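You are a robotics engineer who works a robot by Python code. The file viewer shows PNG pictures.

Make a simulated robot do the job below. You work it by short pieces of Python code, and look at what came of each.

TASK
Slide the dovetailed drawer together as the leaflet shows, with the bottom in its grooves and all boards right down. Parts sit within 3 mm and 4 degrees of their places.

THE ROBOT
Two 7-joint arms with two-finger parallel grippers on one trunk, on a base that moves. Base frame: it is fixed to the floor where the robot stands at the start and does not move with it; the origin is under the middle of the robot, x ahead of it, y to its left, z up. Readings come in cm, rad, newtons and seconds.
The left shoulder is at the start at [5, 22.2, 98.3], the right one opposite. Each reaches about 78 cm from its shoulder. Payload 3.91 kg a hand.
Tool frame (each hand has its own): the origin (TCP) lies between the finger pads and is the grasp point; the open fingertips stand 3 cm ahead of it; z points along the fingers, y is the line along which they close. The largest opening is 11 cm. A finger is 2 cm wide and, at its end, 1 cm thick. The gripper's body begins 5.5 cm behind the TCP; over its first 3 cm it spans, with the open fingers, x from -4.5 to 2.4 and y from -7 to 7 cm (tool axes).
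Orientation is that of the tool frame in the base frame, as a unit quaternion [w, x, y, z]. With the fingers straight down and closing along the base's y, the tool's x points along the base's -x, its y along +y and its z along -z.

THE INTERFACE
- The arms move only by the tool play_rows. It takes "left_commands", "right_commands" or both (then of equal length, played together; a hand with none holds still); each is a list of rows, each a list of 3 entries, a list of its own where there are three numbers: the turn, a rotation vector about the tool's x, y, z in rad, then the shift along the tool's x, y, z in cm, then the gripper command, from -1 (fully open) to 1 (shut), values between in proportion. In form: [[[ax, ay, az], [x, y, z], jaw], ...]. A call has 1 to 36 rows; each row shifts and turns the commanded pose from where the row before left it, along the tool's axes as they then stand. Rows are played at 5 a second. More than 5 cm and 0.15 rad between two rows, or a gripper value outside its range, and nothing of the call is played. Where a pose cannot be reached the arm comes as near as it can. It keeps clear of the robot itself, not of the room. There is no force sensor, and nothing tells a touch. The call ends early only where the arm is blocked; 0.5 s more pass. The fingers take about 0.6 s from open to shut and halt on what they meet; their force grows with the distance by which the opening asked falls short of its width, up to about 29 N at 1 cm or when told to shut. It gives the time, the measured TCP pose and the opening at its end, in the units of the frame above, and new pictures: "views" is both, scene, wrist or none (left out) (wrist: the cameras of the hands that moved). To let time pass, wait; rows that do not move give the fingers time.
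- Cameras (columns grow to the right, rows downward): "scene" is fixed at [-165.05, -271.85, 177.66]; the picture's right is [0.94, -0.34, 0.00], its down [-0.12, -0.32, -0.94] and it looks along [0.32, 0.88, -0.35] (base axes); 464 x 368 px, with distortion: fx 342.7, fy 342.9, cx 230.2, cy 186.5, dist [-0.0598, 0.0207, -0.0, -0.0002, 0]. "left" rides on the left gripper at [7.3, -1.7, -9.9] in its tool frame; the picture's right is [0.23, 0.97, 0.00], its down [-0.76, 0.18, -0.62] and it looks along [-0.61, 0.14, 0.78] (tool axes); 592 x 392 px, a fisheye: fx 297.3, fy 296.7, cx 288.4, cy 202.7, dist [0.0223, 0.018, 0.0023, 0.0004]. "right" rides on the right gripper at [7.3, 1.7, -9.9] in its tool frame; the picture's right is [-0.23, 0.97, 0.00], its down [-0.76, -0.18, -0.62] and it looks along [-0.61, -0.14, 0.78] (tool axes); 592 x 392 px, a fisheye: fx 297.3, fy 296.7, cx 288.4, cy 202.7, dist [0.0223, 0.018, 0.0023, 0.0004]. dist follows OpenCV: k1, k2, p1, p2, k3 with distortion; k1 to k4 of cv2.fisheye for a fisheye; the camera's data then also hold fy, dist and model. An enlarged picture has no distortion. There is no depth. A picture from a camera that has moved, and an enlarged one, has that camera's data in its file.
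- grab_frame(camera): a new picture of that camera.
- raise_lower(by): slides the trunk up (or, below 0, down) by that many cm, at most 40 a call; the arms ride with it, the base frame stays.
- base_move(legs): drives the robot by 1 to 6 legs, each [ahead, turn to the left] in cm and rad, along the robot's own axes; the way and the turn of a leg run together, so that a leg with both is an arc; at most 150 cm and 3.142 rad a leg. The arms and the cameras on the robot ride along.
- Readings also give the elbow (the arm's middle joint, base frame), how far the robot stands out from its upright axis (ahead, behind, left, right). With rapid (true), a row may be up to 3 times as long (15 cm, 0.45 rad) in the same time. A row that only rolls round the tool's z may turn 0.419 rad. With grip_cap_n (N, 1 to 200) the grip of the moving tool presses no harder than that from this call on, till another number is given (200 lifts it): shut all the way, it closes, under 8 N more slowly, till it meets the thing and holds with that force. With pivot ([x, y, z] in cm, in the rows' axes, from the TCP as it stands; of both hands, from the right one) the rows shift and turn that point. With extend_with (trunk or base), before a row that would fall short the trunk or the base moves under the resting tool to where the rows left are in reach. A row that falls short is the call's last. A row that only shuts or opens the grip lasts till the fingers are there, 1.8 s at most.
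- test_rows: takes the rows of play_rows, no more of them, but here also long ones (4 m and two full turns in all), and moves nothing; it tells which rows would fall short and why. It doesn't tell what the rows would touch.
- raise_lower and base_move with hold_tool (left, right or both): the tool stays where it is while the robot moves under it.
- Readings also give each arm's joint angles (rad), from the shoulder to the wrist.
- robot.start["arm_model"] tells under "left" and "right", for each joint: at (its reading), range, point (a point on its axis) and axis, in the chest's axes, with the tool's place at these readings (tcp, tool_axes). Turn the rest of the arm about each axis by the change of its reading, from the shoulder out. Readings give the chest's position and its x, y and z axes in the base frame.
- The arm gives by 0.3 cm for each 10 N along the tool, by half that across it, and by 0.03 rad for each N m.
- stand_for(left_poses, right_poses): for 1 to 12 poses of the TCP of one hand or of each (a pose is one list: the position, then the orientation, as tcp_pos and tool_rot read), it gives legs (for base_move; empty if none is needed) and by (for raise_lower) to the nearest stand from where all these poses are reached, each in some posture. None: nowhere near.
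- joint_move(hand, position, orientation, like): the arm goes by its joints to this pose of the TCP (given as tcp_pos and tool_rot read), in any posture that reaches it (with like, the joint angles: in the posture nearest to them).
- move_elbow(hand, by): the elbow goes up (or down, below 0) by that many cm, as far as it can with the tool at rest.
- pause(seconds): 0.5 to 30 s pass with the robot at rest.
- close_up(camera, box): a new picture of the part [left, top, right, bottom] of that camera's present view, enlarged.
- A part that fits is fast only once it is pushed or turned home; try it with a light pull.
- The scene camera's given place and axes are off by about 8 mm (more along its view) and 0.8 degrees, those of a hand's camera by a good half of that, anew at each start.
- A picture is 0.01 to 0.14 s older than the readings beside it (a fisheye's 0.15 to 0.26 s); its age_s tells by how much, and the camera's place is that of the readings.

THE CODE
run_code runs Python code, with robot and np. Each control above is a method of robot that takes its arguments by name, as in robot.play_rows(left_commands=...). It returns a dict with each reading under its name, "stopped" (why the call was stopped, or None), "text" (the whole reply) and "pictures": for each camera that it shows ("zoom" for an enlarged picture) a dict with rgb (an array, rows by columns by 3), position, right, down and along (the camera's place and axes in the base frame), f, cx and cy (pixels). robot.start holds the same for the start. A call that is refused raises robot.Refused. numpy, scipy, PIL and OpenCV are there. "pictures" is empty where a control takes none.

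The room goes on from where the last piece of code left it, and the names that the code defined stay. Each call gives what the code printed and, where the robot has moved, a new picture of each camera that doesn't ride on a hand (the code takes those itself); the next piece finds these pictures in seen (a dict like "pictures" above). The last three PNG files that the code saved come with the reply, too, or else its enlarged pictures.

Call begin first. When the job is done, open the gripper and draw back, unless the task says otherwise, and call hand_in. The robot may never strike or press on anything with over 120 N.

Request:
begin()

```text
The code runs in /workdir/runs/start0.
time_s: 0.0
left_tcp_pos: [36.66, 16.89, 114.34]
left_tool_rot: [0.0, 0.0, 1.0, 0.0]
left_width: 11.0
left_joint angles: [2.546, 0.56, -1.791, 1.393, -0.791, 2.011, -2.22]
left_elbow: [20.14, 36.09, 119.64]
right_tcp_pos: [31.49, -13.13, 113.51]
right_tool_rot: [0.0, 0.0, 1.0, 0.0]
right_width: 11.02
right_joint angles: [2.471, 0.562, -1.559, 1.571, -0.747, 2.011, -1.932]
right_elbow: [21.54, -36.39, 118.98]
trunk travel left (down, up): [-22.5, 25.7]
robot x, y, heading: [0.22, -0.22, 0.006]
stands out: [41.4, 29.3, 43.3, 42.5]
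chest position: [0.01, -0.05, 98.24]
chest axes: [[1.0, 0.0, 0.0], [0.0, 1.0, 0.0], [0.0, 0.0, 1.0]]
at 0 s; pictures: scene
```

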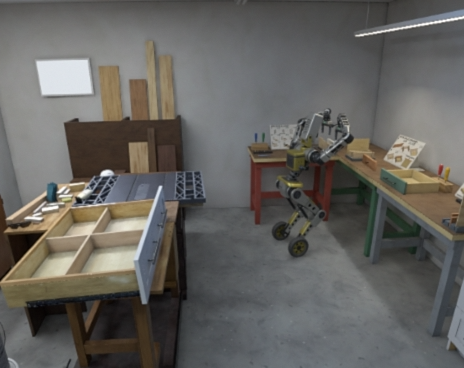

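```python
from PIL import Image
import os
def save(p,name,scale=1):
    im=Image.fromarray(p['rgb'])
    if scale!=1: im=im.resize((int(im.width*scale),int(im.height*scale)),Image.LANCZOS)
    im.save(name)
print(robot.start.keys())
print(robot.start['arm_model'])
r=robot.close_up(camera='scene',box=[320,110,464,230]); save(r['pictures']['zoom'],'z1.png')
print(r['text'])
for c in ['left','right']:
    r=robot.grab_frame(camera=c); save(r['pictures'][c],c+'.png',2); print(r['text']); print({k:v for k,v in r['pictures'][c].items() if k!='rgb'})
```

```text
dict_keys(['stopped', 'text', 'time_s', 'left_tcp_pos', 'left_tool_rot', 'left_width', 'left_joint angles', 'left_elbow', 'right_tcp_pos', 'right_tool_rot', 'right_width', 'right_joint angles', 'right_elbow', 'trunk travel left (down, up)', 'robot x, y, heading', 'stands out', 'chest position', 'chest axes', 'pictures', 'arm_model'])
{'left': {'at': [2.54626, 0.55938, -1.79071, 1.39295, -0.79029, 2.00992, -2.21988], 'range': [[-1.15192, 2.96706], [-0.40143, 2.56563], [-2.56563, 2.56563], [0.03491, 2.51327], [-2.86234, 2.86234], [-2.00713, 2.00713], [-3.00197, 3.00197]], 'point': [[5.0, 15.78, 0.0], [5.0, 22.22, 0.0], [9.24, 26.96, 6.27], [20.09, 36.36, 21.5], [25.9, 31.06, 26.69], [36.63, 16.96, 35.03], [36.63, 16.95, 29.53]], 'axis': [[0.0, -1.0, 0.0], [-0.828, 0.0, 0.5608], [-0.4753, -0.5307, -0.7018], [0.7431, 0.1848, -0.6431], [-0.5477, 0.7202, -0.4258], [0.7961, 0.6052, -0.0003], [-0.0002, 0.0007, 1.0]], 'slides': [False, False, False, False, False, False, False], 'tcp': [36.63, 16.94, 16.03], 'tool_axes': [[-1.0, -0.0008, -0.0002], [-0.0008, 1.0, -0.0007], [0.0002, -0.0007, -1.0]]}, 'right': {'at': [2.47191, 0.56182, -1.55788, 1.57132, -0.74752, 2.00992, -1.93225], 'range': [[-1.15192, 2.96706], [-0.40143, 2.56563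], [-2.56563, 2.56563], [0.03491, 2.51327], [-2.86234, 2.86234], [-2.00713, 2.00713], [-3.00197, 3.00197]], 'point': [[5.0, -15.78, 0.0], [5.0, -22.22, 0.0], [9.69, -26.98, 5.92], [21.28, -36.38, 20.6], [25.28, -29.65, 25.84], [31.55, -13.07, 34.17], [31.55, -13.07, 28.67]], 'axis': [[0.0, -1.0, 0.0], [0.784, 0.0, -0.6208], [0.5254, -0.5327, 0.6635], [-0.7882, -0.011, 0.6153], [0.3202, 0.8465, 0.4253], [-0.9354, 0.3537, 0.0001], [0.0, 0.0001, -1.0]], 'slides': [False, False, False, False, False, False, False], 'tcp': [31.55, -13.07, 15.17], 'tool_axes': [[-1.0, 0.0001, 0.0], [0.0001, 1.0, 0.0001], [0.0, 0.0001, -1.0]]}}
3.04 times; it has an f, cx and cy of its own
taken
{'position': array([ 29.34,  15.05, 124.22]), 'right': array([-0.227 ,  0.9739, -0.0017]), 'down': array([0.7619, 0.1787, 0.6225]), 'along': array([ 0.6066,  0.1401, -0.7825]), 'f': 297.3, 'cx': 288.4, 'cy': 202.7, 'fy': 296.7, 'dist': array([0.0223, 0.018 , 0.0023, 0.0004]), 'model': 'fisheye', 'age_s': 0.23}
taken
{'position': array([ 24.06, -11.33, 123.33]), 'right': array([0.2276, 0.9737, 0.0011]), 'down': array([ 0.761 , -0.1787,  0.6236]), 'along': array([ 0.6075, -0.1412, -0.7817]), 'f': 297.3, 'cx': 288.4, 'cy': 202.7, 'fy': 296.7, 'dist': array([0.0223, 0.018 , 0.0023, 0.0004]), 'model': 'fisheye', 'age_s': 0.225}
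at 0 s; pictures: z1.png, left.png, right.png
```

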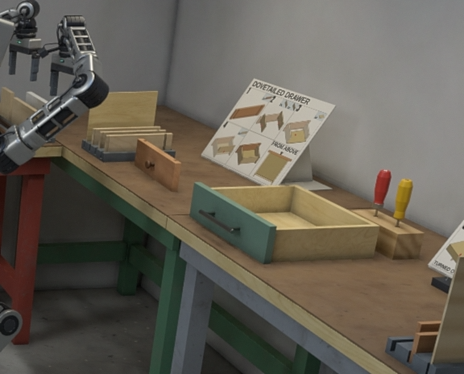

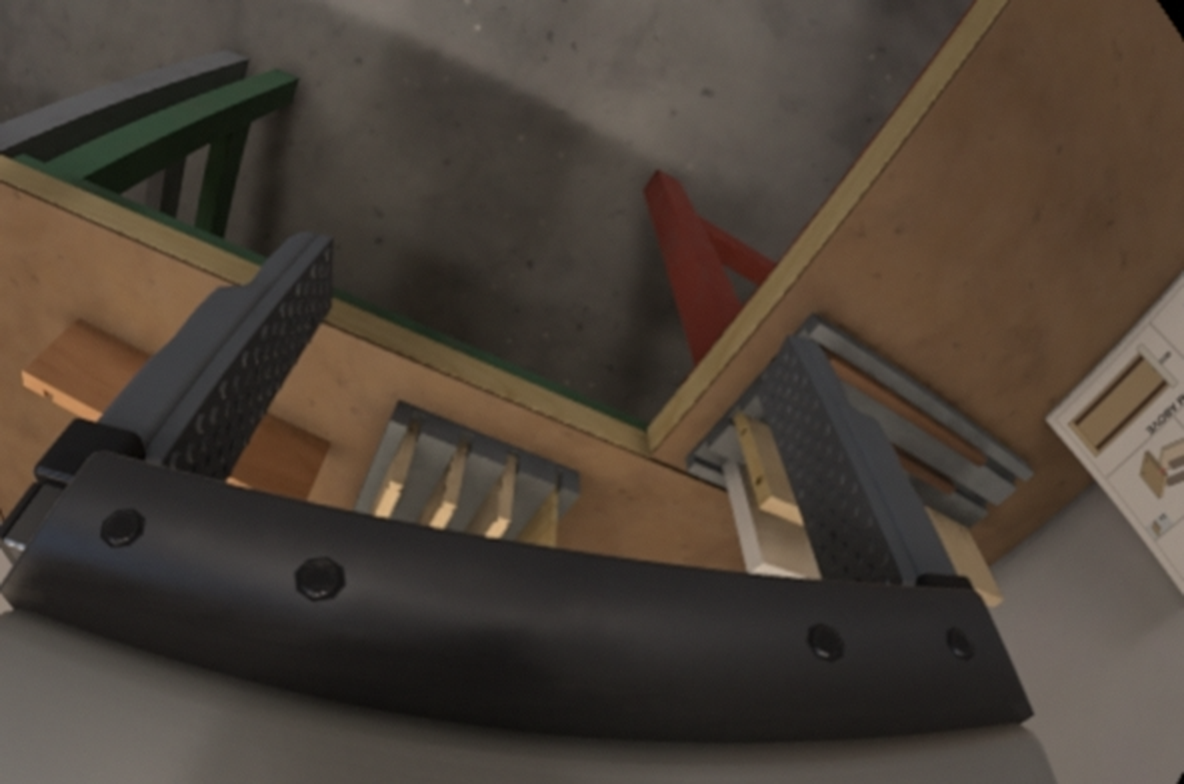

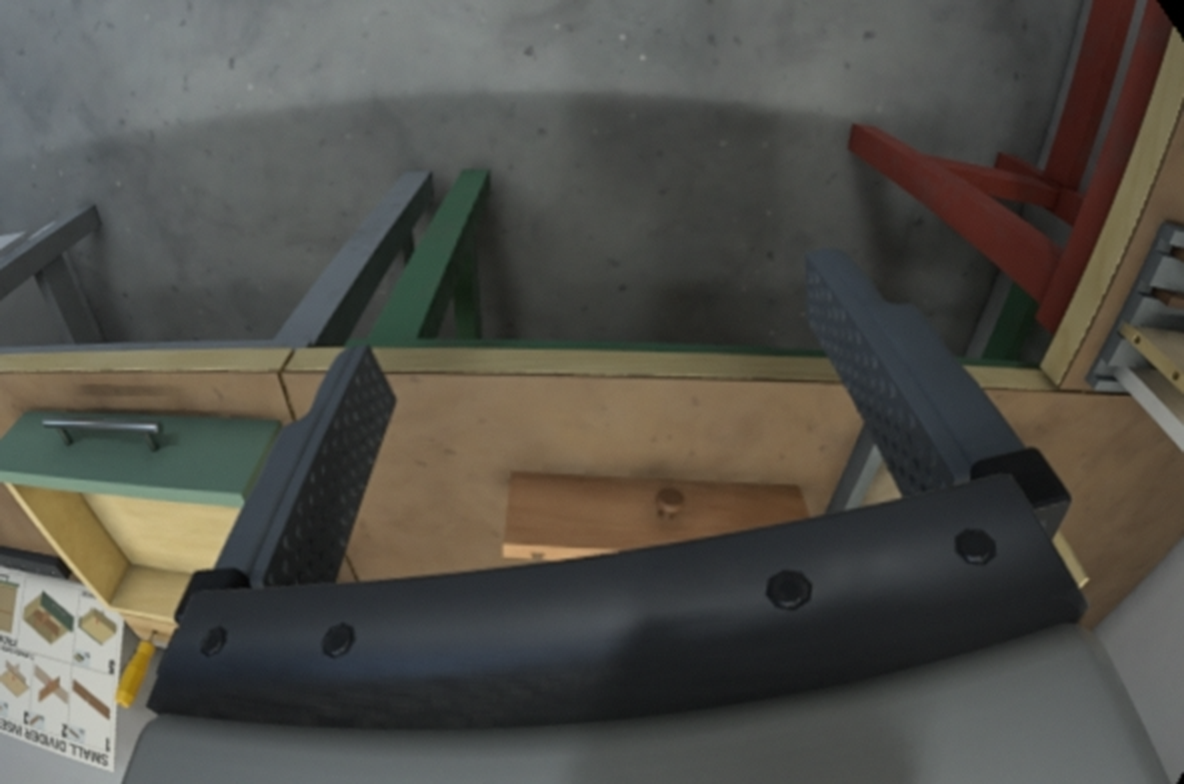

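```python
r=robot.close_up(camera='scene',box=[380,130,430,172]); save(r['pictures']['zoom'],'z1.png',2)
print(r['text'])
r=robot.close_up(camera='scene',box=[335,130,385,175]); save(r['pictures']['zoom'],'z2.png',2)
r=robot.close_up(camera='scene',box=[240,95,380,265]); save(r['pictures']['zoom'],'z3.png',2)
```

```text
8.69 times; it has an f, cx and cy of its own
at 0 s; pictures: z1.png, z2.png, z3.png
```

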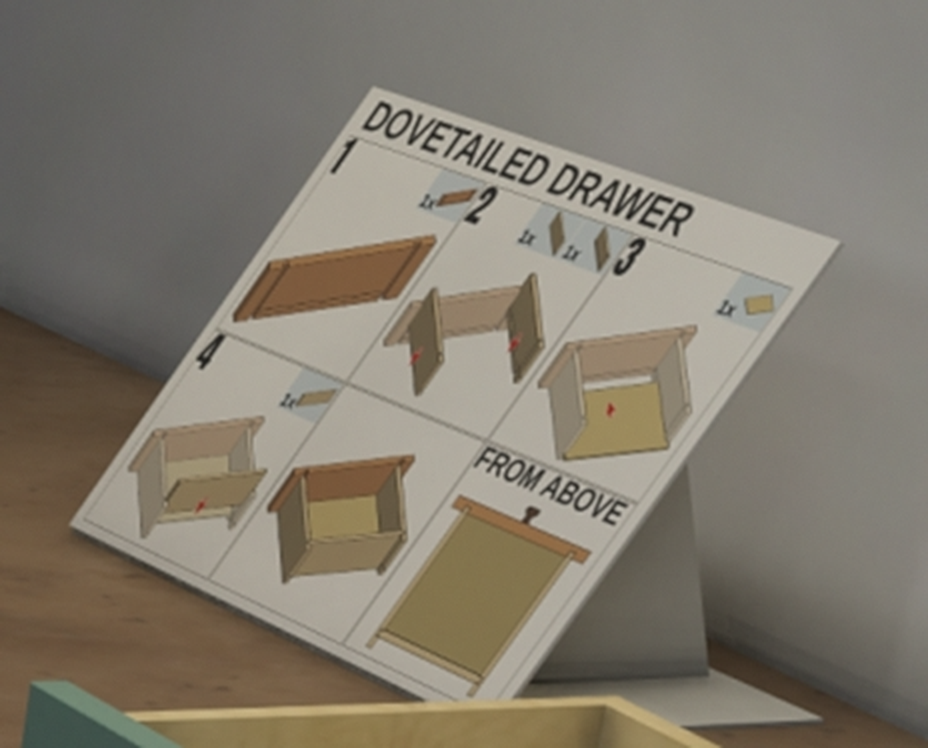

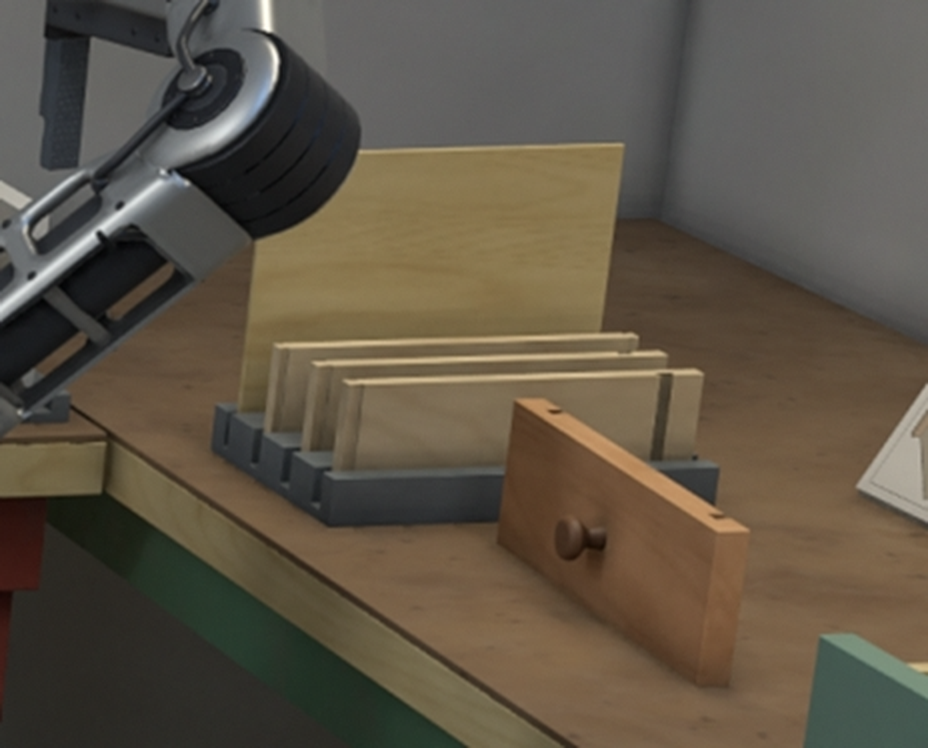

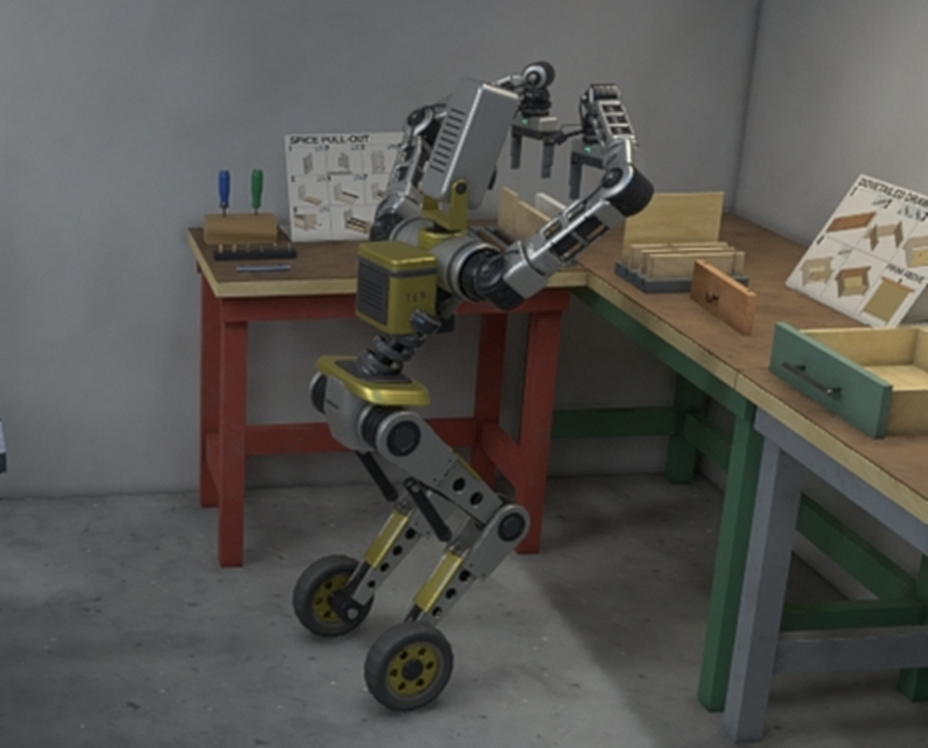

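```python
import cv2, json
from scipy.spatial.transform import Rotation as Rot
from PIL import ImageDraw
np.set_printoptions(precision=2,suppress=True,linewidth=150)
def q2R(q): return Rot.from_quat([q[1],q[2],q[3],q[0]]).as_matrix()
def R2q(R):
    q=Rot.from_matrix(R).as_quat(); return [float(q[3]),float(q[0]),float(q[1]),float(q[2])]
def camR(p): return np.array([p['right'],p['down'],p['along']],float).T
def ray(p,uv):
    u,v=uv; fx=p['f']; fy=p.get('fy',fx)
    K=np.array([[fx,0,p['cx']],[0,fy,p['cy']],[0,0,1.]])
    pt=np.array([[[u,v]]],float)
    if p.get('model')=='fisheye': n=cv2.fisheye.undistortPoints(pt,K,np.array(p['dist'],float))[0,0]
    elif p.get('dist') is not None: n=cv2.undistortPoints(pt,K,np.array(p['dist'],float))[0,0]
    else: n=np.array([(u-p['cx'])/fx,(v-p['cy'])/fy])
    d=camR(p)@np.array([n[0],n[1],1.]); return np.array(p['position'],float),d/np.linalg.norm(d)
def proj(p,X):
    X=np.atleast_2d(np.array(X,float)); c=(X-np.array(p['position']))@np.linalg.inv(camR(p)).T
    fx=p['f']; fy=p.get('fy',fx)
    if p.get('model')=='fisheye':
        r=np.hypot(c[:,0],c[:,1]); th=np.arctan2(r,c[:,2]); k=p['dist']
        td=th*(1+k[0]*th**2+k[1]*th**4+k[2]*th**6+k[3]*th**8); s=td/np.maximum(r,1e-9)
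        return np.c_[fx*c[:,0]*s+p['cx'],fy*c[:,1]*s+p['cy']]
    x=c[:,0]/c[:,2]; y=c[:,1]/c[:,2]
    if p.get('dist') is not None:
        k=p['dist']; r2=x*x+y*y; s=1+k[0]*r2+k[1]*r2*r2+k[4]*r2**3
        x,y=x*s+2*k[2]*x*y+k[3]*(r2+2*x*x), y*s+k[2]*(r2+2*y*y)+2*k[3]*x*y
    return np.c_[fx*x+p['cx'],fy*y+p['cy']]
def tri(obs):
    A=np.zeros((3,3)); b=np.zeros(3); rs=[]
    for p,uv in obs:
        o,d=ray(p,uv); M=np.eye(3)-np.outer(d,d); A+=M; b+=M@o; rs.append((o,M))
    X=np.linalg.solve(A,b); return X,[round(float(np.linalg.norm(M@(X-o))),2) for o,M in rs]
def onz(p,uv,z):
    o,d=ray(p,uv); return o+d*(z-o[2])/d[2]
L0=robot.grab_frame(camera='left')['pictures']['left']; R0=robot.grab_frame(camera='right')['pictures']['right']
Z2=robot.close_up(camera='scene',box=[335,130,385,175])['pictures']['zoom']
Z1=robot.close_up(camera='scene',box=[380,130,430,172])['pictures']['zoom']
print({k:v for k,v in Z2.items() if k!='rgb'},Z2['rgb'].shape)
h=lambda a,b:(a/2,b/2)
print('front bottom right',tri([(L0,h(80,320)),(R0,h(511,473)),(Z2,h(697,682))]))
print('front top right',tri([(L0,h(23,373)),(R0,h(503,545)),(Z2,h(713,533))]))
print('front bottom left',tri([(L0,h(331,443)),(R0,h(801,486)),(Z2,h(498,540))]))
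print('corner',tri([(L0,h(650,452)),(R0,h(1060,388)),(Z2,h(106,441))]))
for uv in [(70,527),(470,715)]: print(onz(Z1,h(*uv),75))
```

```text
{'position': array([-165.05, -271.85,  177.66]), 'right': array([ 0.94, -0.34,  0.  ]), 'down': array([-0.12, -0.32, -0.94]), 'along': array([ 0.32,  0.88, -0.35]), 'f': 2802.7, 'cx': -840.5, 'cy': 468.0, 'age_s': 0.041} (374, 464, 3)
front bottom right (array([ 65.98, -30.4 ,  79.69]), [1.79, 2.3, 1.93])
front top right (array([ 65.98, -30.49,  89.  ]), [1.83, 2.23, 1.37])
front bottom left (array([76.71, -0.25, 79.15]), [1.79, 3.15, 2.45])
corner (array([70.92, 33.16, 78.2 ]), [1.27, 3.64, 3.68])
[121.41  12.98  75.  ]
[113.45 -26.43  75.  ]
at 0 s; pictures: 010_zoom.png, 011_zoom.png
```

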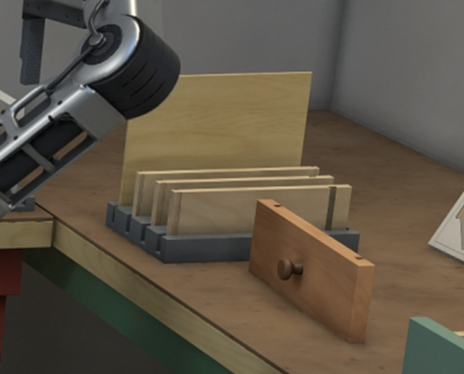

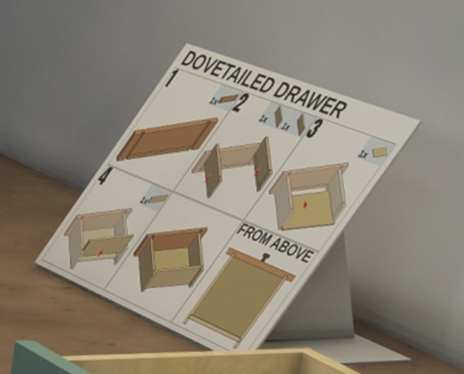

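```python
print('front bottom right',tri([(L0,h(80,320)),(R0,h(511,473))]))
print('front top right',tri([(L0,h(23,373)),(R0,h(503,545))]))
print('front bottom left',tri([(L0,h(331,443)),(R0,h(801,486))]))
print('corner',tri([(L0,h(650,452)),(R0,h(1060,388))]))
for z in [78,80]:
  print(z)
  for uv in [(0,378),(282,373),(500,375),(800,384),(1060,388),(1178,45)]: print(onz(R0,h(*uv),z))
  for uv in [(0,183),(330,326),(650,452),(1005,5),(400,402),(578,472)]: print('L',onz(L0,h(*uv),z))
```

```text
front bottom right (array([ 60.34, -25.97,  84.95]), [0.08, 0.08])
front top right (array([ 60.21, -25.92,  93.55]), [0.16, 0.16])
front bottom left (array([68.78,  0.77, 85.3 ]), [0.26, 0.26])
corner (array([63.1 , 29.71, 85.05]), [0.27, 0.27])
78
[ 37.72 -91.45  78.  ]
[ 48.42 -47.51  78.  ]
[ 54.06 -25.73  78.  ]
[61.69  2.64 78.  ]
[69.85 37.11 78.  ]
[30.68 43.69 78.  ]
L [ 50.22 -40.97  78.  ]
L [61.12 -1.67 78.  ]
L [69.59 32.37 78.  ]
L [17.4  47.37 78.  ]
L [68.85  5.71 78.  ]
L [74.24 25.57 78.  ]
80
[ 37.12 -87.91  80.  ]
[ 47.34 -45.91  80.  ]
[ 52.74 -25.09  80.  ]
[60.03  2.02 80.  ]
[67.83 34.97 80.  ]
[30.39 41.27 80.  ]
L [ 49.32 -38.54  80.  ]
L [59.75 -0.95 80.  ]
L [67.84 31.62 80.  ]
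L [17.91 45.97 80.  ]
L [67.14  6.12 80.  ]
L [72.3  25.12 80.  ]
at 0 s; pictures: none, as the robot has not moved
```

```python
S={}
def upd(r):
    for k,v in r.items():
        if k not in('pictures','text'): S[k]=v
    return r
def pose(hd): return np.array(S[hd+'_tcp_pos'],float),q2R(S[hd+'_tool_rot'])
r=upd(robot.raise_lower(by=14)); print(r['text'])
r=upd(robot.base_move(legs=[[0,-0.275],[20,0]])); print(r['text'])
for c in ['left','right']:
    p=robot.grab_frame(camera=c)['pictures'][c]; Image.fromarray(p['rgb'][::-1,::-1]).resize((1184,784),Image.LANCZOS).save(c+'.png')
```

```text
time_s: 2.3
left_tcp_pos: [36.7, 16.93, 128.4]
left_tool_rot: [0.0, -0.001, 1.0, -0.001]
left_width: 11.0
left_joint angles: [2.546, 0.557, -1.789, 1.388, -0.791, 2.012, -2.222]
left_elbow: [20.05, 36.34, 133.73]
right_tcp_pos: [31.5, -13.06, 127.36]
right_tool_rot: [0.0, 0.0, 1.0, 0.0]
right_width: 11.02
right_joint angles: [2.471, 0.56, -1.555, 1.566, -0.747, 2.014, -1.932]
right_elbow: [20.94, -36.7, 132.67]
trunk travel left (down, up): [-36.5, 11.7]
robot x, y, heading: [0.22, -0.22, 0.006]
stands out: [41.4, 29.3, 43.2, 42.5]
chest position: [0.01, -0.05, 112.21]
chest axes: [[1.0, 0.0, -0.0001], [0.0, 1.0, 0.0], [0.0001, 0.0, 1.0]]
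time_s: 5.1
left_tcp_pos: [59.13, 1.16, 128.34]
left_tool_rot: [-0.001, 0.134, 0.991, 0.0]
left_width: 11.0
left_joint angles: [2.546, 0.557, -1.789, 1.389, -0.789, 2.012, -2.22]
left_elbow: [48.37, 24.2, 133.8]
right_tcp_pos: [46.33, -26.41, 127.34]
right_tool_rot: [0.0, 0.135, 0.991, 0.0]
right_width: 11.02
right_joint angles: [2.471, 0.56, -1.555, 1.567, -0.747, 2.014, -1.932]
right_elbow: [30.01, -46.06, 132.96]
trunk travel left (down, up): [-36.4, 11.9]
robot x, y, heading: [19.17, -5.46, -0.266]
stands out: [41.4, 29.3, 43.2, 42.5]
chest position: [19.39, -5.33, 112.18]
chest axes: [[0.9638, -0.2666, -0.0003], [0.2666, 0.9638, 0.0], [0.0003, -0.0001, 1.0]]
at 5 s; pictures: scene, left.png, right.png
```

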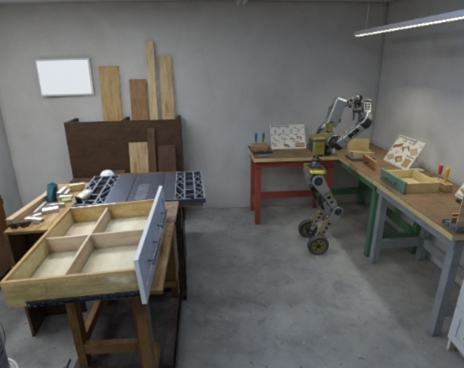

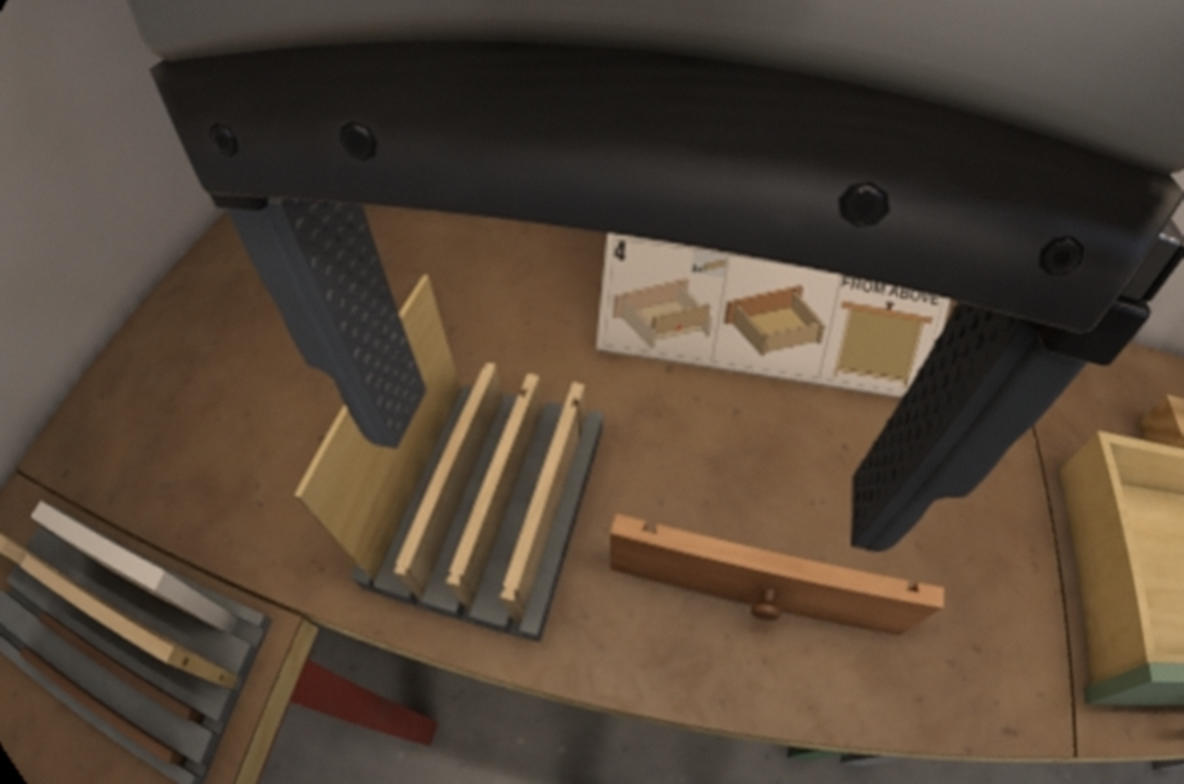

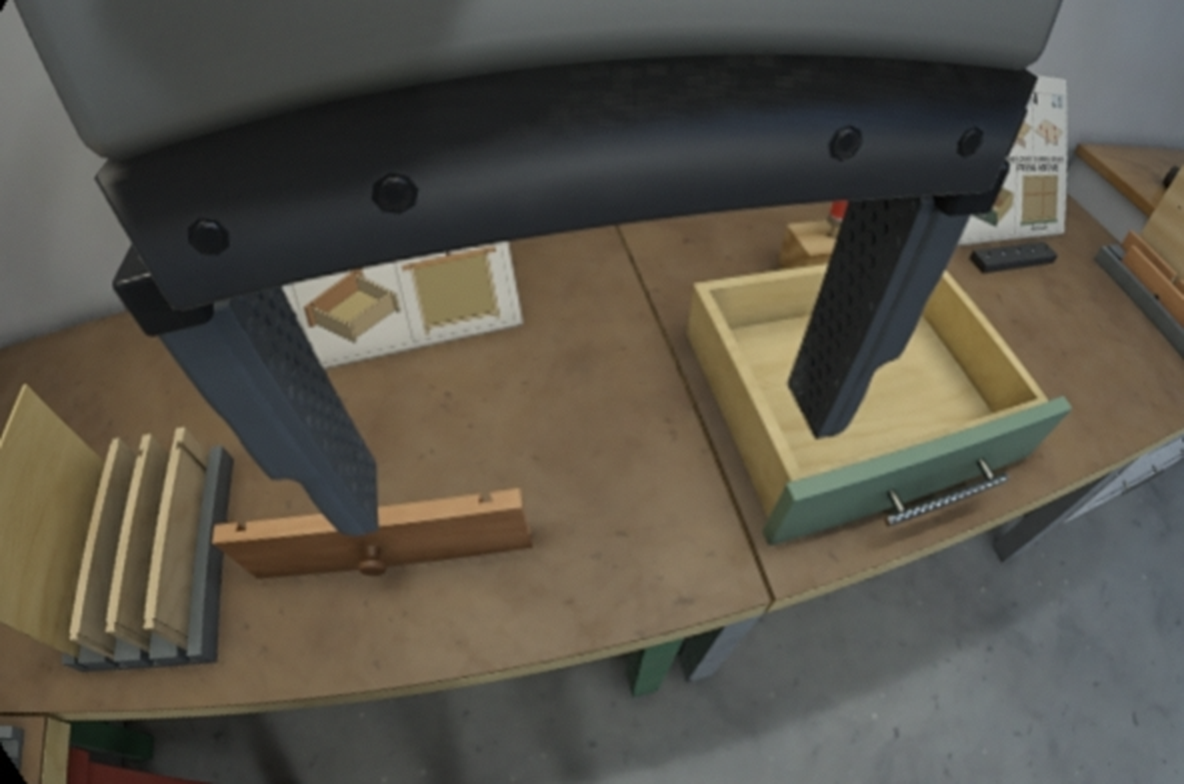

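```python
TH=-0.275
RW=Rot.from_euler('z',TH).as_matrix()   # W->base
def Rz(a): return Rot.from_euler('z',a).as_matrix()
def Ry(a): return Rot.from_euler('y',a).as_matrix()
def Rx(a): return Rot.from_euler('x',a).as_matrix()
DOWN=np.diag([-1.,1,-1])
def pose(hd): return RW.T@np.array(S[hd+'_tcp_pos'],float),RW.T@q2R(S[hd+'_tool_rot'])
def toW(p):
    p=dict(p)
    for k in('position','right','down','along'): p[k]=RW.T@np.array(p[k],float)
    return p
JAW={'left':-1.,'right':-1.}
def jawfor(w): return float(np.clip(1-2*w/11.,-1,1))
def mkrows(p0,R0_,wps,jaw,step=3.0,astep=0.12,nmin=1):
    rows=[];p,R=p0.copy(),R0_.copy()
    for (p1,R1) in wps:
        p1=np.array(p1,float); rv=Rot.from_matrix(R.T@R1).as_rotvec()
        n=int(max(nmin,np.ceil(np.linalg.norm(p1-p)/step),np.ceil(np.linalg.norm(rv)/astep)))
        dp=(p1-p)/n; dR=Rot.from_rotvec(rv/n).as_matrix()
        for i in range(n):
            rows.append([(rv/n).tolist(),(R.T@dp).tolist(),jaw]); R=R@dR; p=p+dp
    return rows
def st(hd):
    p,R=pose(hd); e=Rot.from_matrix(R@DOWN.T).as_rotvec()
    print(hd,'p',p,'rot',np.round(e,3).tolist(),'w',S[hd+'_width'],'q',S[hd+'_joint angles'],'elb',RW.T@np.array(S[hd+'_elbow']),'stop',S.get('stopped'))
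def play(hd,rows,**kw):
    for i in range(0,len(rows),36):
        r=upd(robot.play_rows(**{hd+'_commands':rows[i:i+36]},**kw))
        if r['stopped']: print('STOPPED',r['text']); break
    return r
def go(hd,p,R=None,step=3.0,astep=0.12,via=[],quiet=False,**kw):
    p0,R0_=pose(hd)
    if R is None: R=R0_
    r=play(hd,mkrows(p0,R0_,list(via)+[(p,R)],JAW[hd],step,astep),**kw)
    if not quiet: st(hd)
    return r
def test(hd,wps):
    p0,R0_=pose(hd)
    rows=mkrows(p0,R0_,wps,JAW[hd],30,1.0)
    print(robot.test_rows(**{hd+'_commands':rows})['text'])
def grab(c): return toW(robot.grab_frame(camera=c)['pictures'][c])
def zoom(c,box): return toW(robot.close_up(camera=c,box=[int(round(b)) for b in box])['pictures']['zoom'])
def show(p,name,scale=2,flip=False):
    a=p['rgb'][::-1,::-1] if flip else p['rgb']
    im=Image.fromarray(np.ascontiguousarray(a)); im=im.resize((int(im.width*scale),int(im.height*scale)),Image.LANCZOS); im.save(name)
st('left');st('right')
L1=grab('left');R1=grab('right')
f=lambda a,b:(591-(a-0.5)/2,391-(b-0.5)/2)
for nm,a,b in [('front top near R',(943,607),(522,507)),('front top far R',(942,590),(520,489)),('front top near L',(610,534),(213,543)),('front bot R',(901,632),(531,546)),('bottom top far',(427,275),(24,385)),('rack nr',(541,638),(216,660)),('side1 far top',(578,384),(181,429)),('side1 near top',(509,600),(150,628))]:
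    print(nm,tri([(L1,f(*a)),(R1,f(*b))]))
print(onz(L1,f(597,348),85),onz(R1,f(522,322),85))
```

```text
left p [ 56.59  17.17 128.34] rot [-0.0, 0.002, 0.006] w 11.0 q [2.546, 0.557, -1.789, 1.389, -0.789, 2.012, -2.22] elb [ 39.98  36.43 133.8 ] stop None
right p [ 51.76 -12.84 127.34] rot [0.0, 0.0, 0.004] w 11.02 q [2.471, 0.56, -1.555, 1.567, -0.747, 2.014, -1.932] elb [ 41.39 -36.18 132.96] stop None
front top near R (array([66.63, -9.15, 93.57]), [0.06, 0.06])
front top far R (array([68.31, -9.22, 93.41]), [0.04, 0.04])
front top near L (array([68.05, 19.48, 93.3 ]), [0.18, 0.18])
front bot R (array([66.65, -9.  , 85.41]), [0.15, 0.15])
bottom top far (array([ 81.84,  39.01, 104.88]), [0.42, 0.42])
rack nr (array([59.92, 23.89, 84.73]), [0.36, 0.36])
side1 far top (array([82.13, 25.99, 93.28]), [0.37, 0.37])
side1 near top (array([60.66, 25.84, 92.92]), [0.23, 0.23])
[94.51 27.17 85.  ] [ 95.73 -12.25  85.  ]
at 5 s; pictures: none, as the robot has not moved
```

```python
go('left',[56,32,128],DOWN)
go('right',[72,3,118],Ry(-0.5)@DOWN)
p=grab('right'); show(p,'a.png',2,True)
```

```text
left p [ 55.9   32.07 127.96] rot [-0.002, 0.002, 0.006] w 11.0 q [2.85, 0.771, -2.292, 1.389, -0.813, 2.014, -2.677] elb [ 32.69  41.95 133.3 ] stop None
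right p [ 71.86   2.89 118.21] rot [0.002, -0.498, 0.002] w 11.02 q [2.281, 0.052, -1.838, 1.203, -1.278, 1.419, -2.039] elb [ 48.16 -21.71 131.38] stop None
at 9 s; pictures: scene, a.png
```

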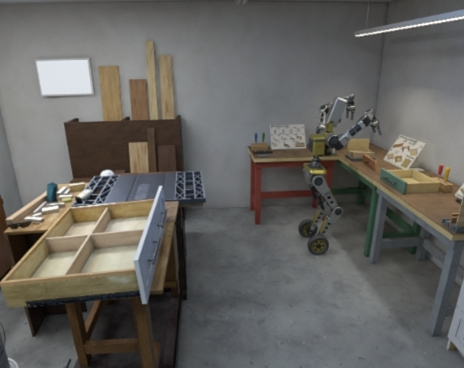

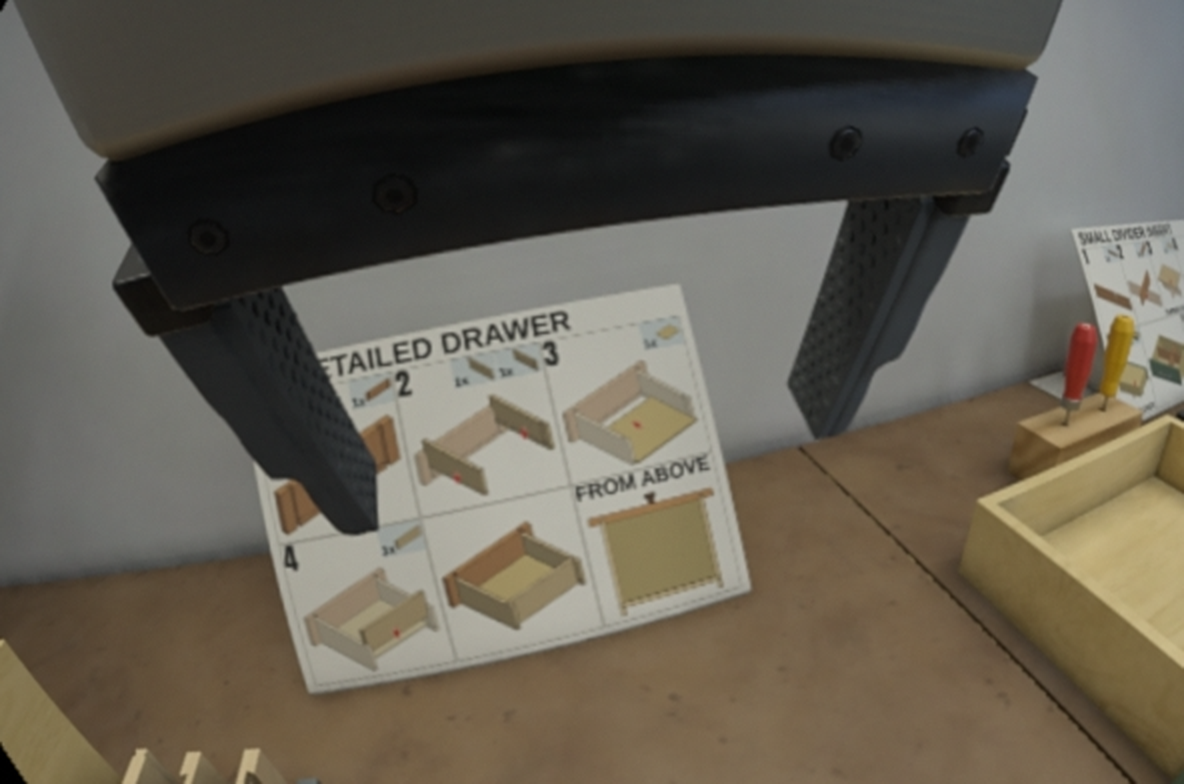

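```python
def fbox(x0,y0,x1,y1): # box given in flipped 2x picture
    return [592-x1/2,392-y1/2,592-x0/2,392-y0/2]
show(zoom('right',fbox(390,335,580,515)),'a.png',2,True)
show(zoom('right',fbox(545,310,730,485)),'b.png',2,True)
show(zoom('right',fbox(280,510,460,690)),'c.png',2,True)
```

```text
at 9 s; pictures: a.png, b.png, c.png
```

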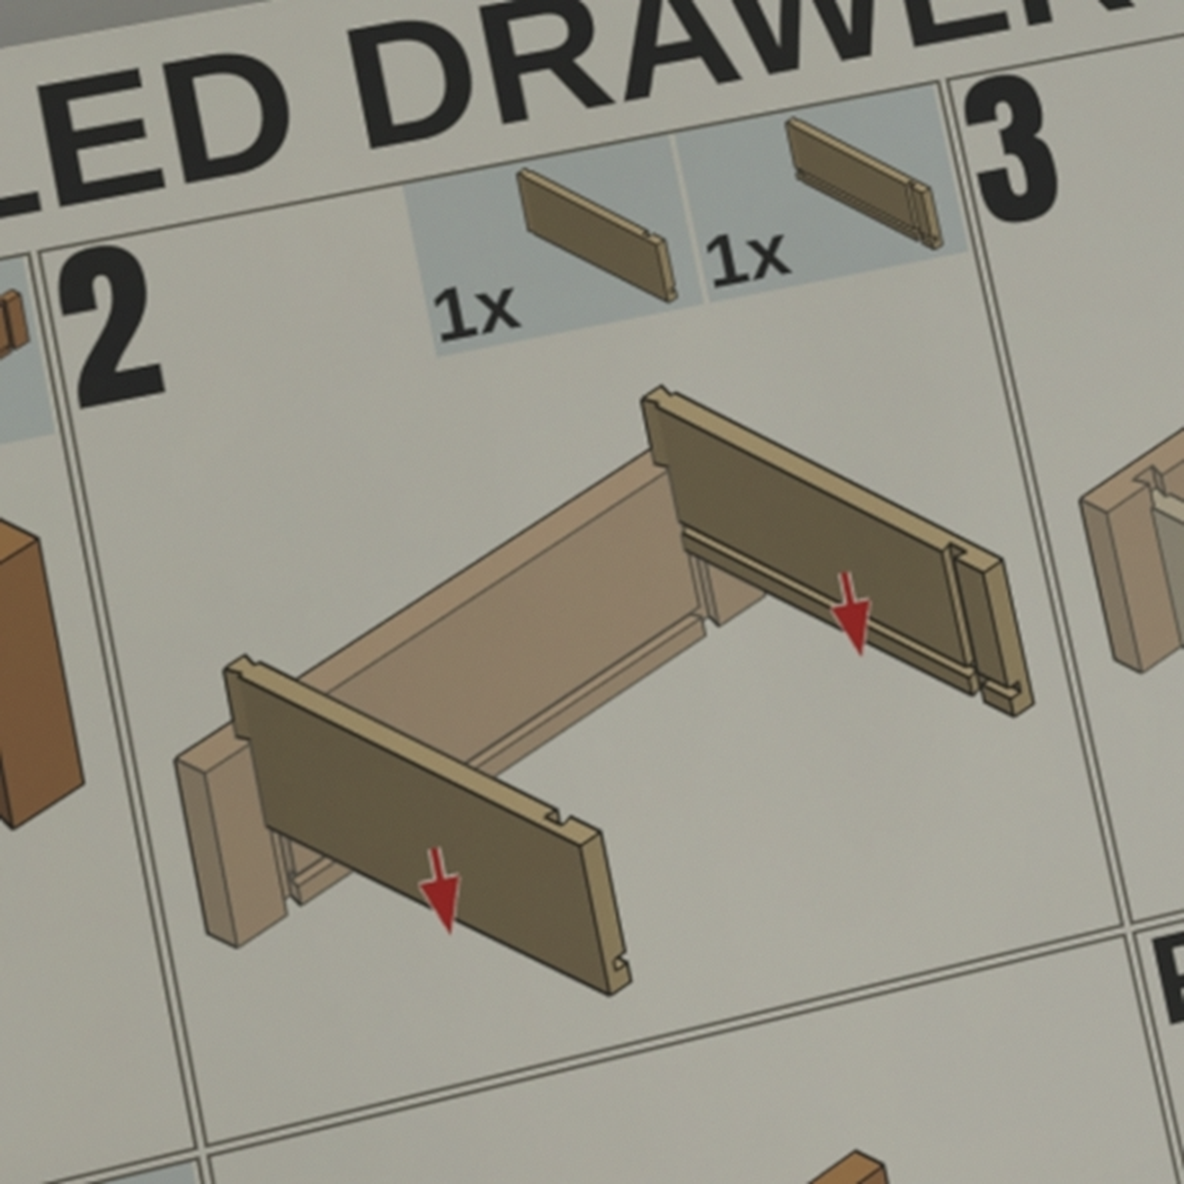

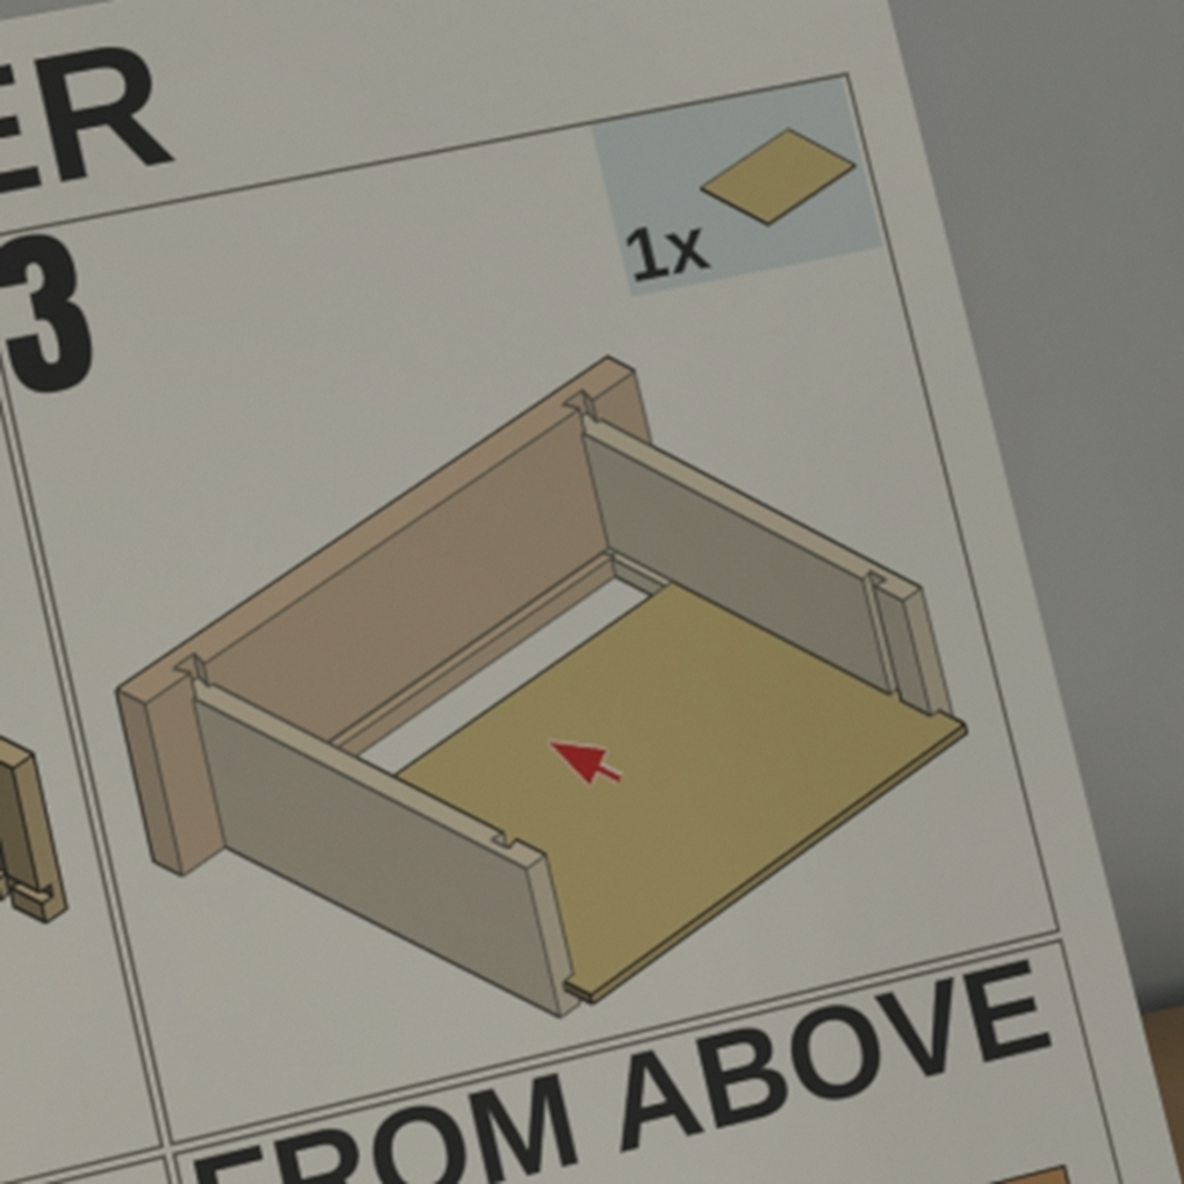

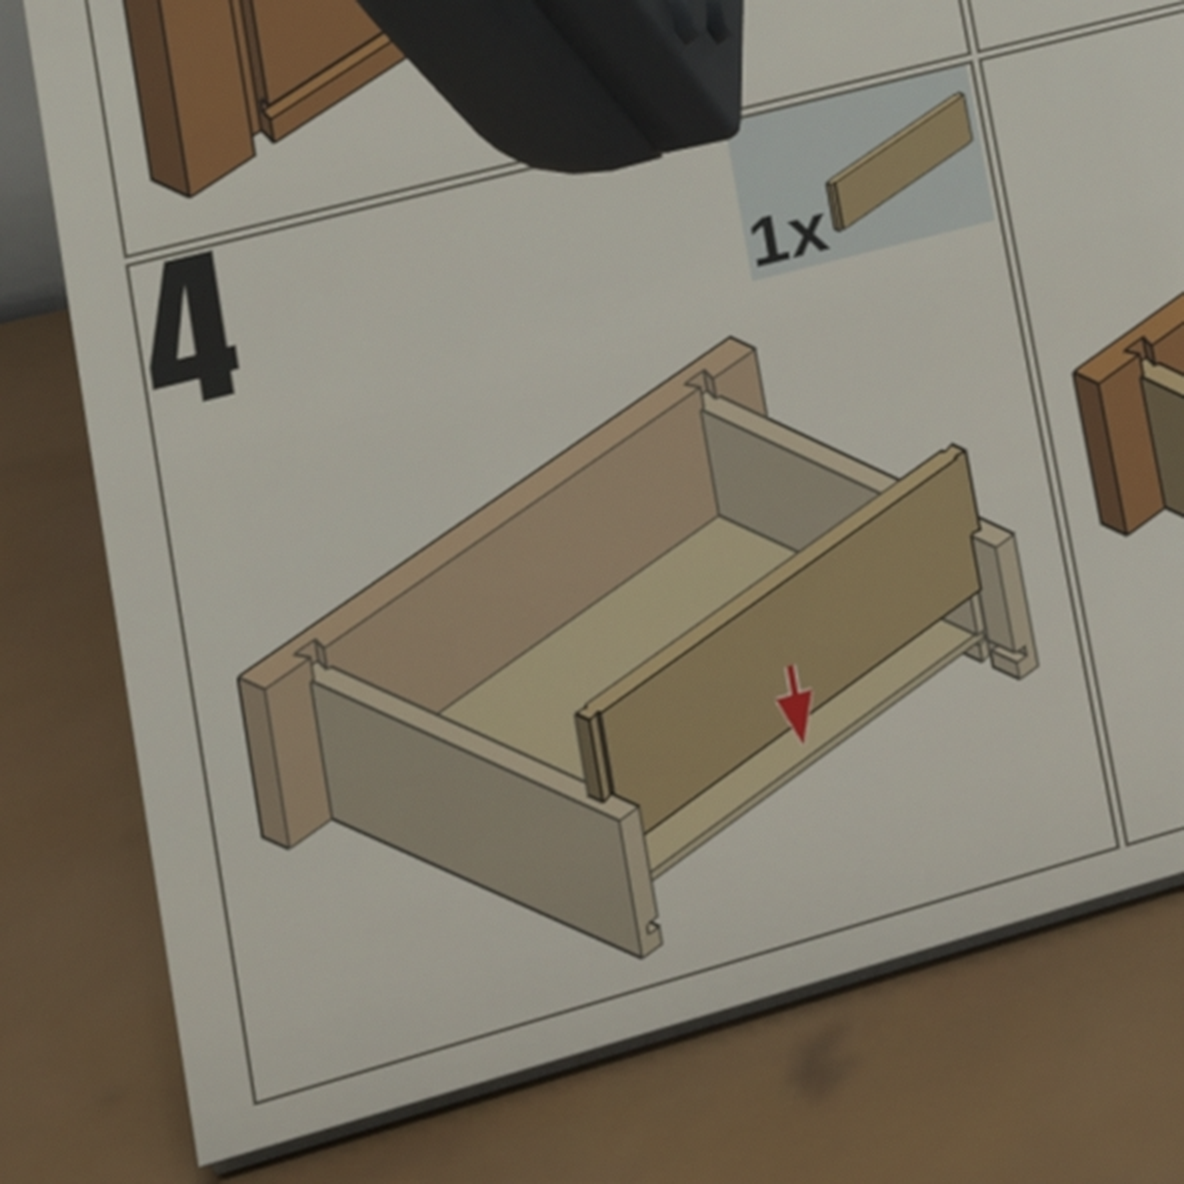

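```python
show(zoom('right',fbox(425,495,605,660)),'a.png',2,True)
show(zoom('right',fbox(570,455,750,625)),'b.png',2,True)
show(zoom('right',fbox(250,360,430,550)),'c.png',2,True)
```

```text
at 9 s; pictures: a.png, b.png, c.png
```

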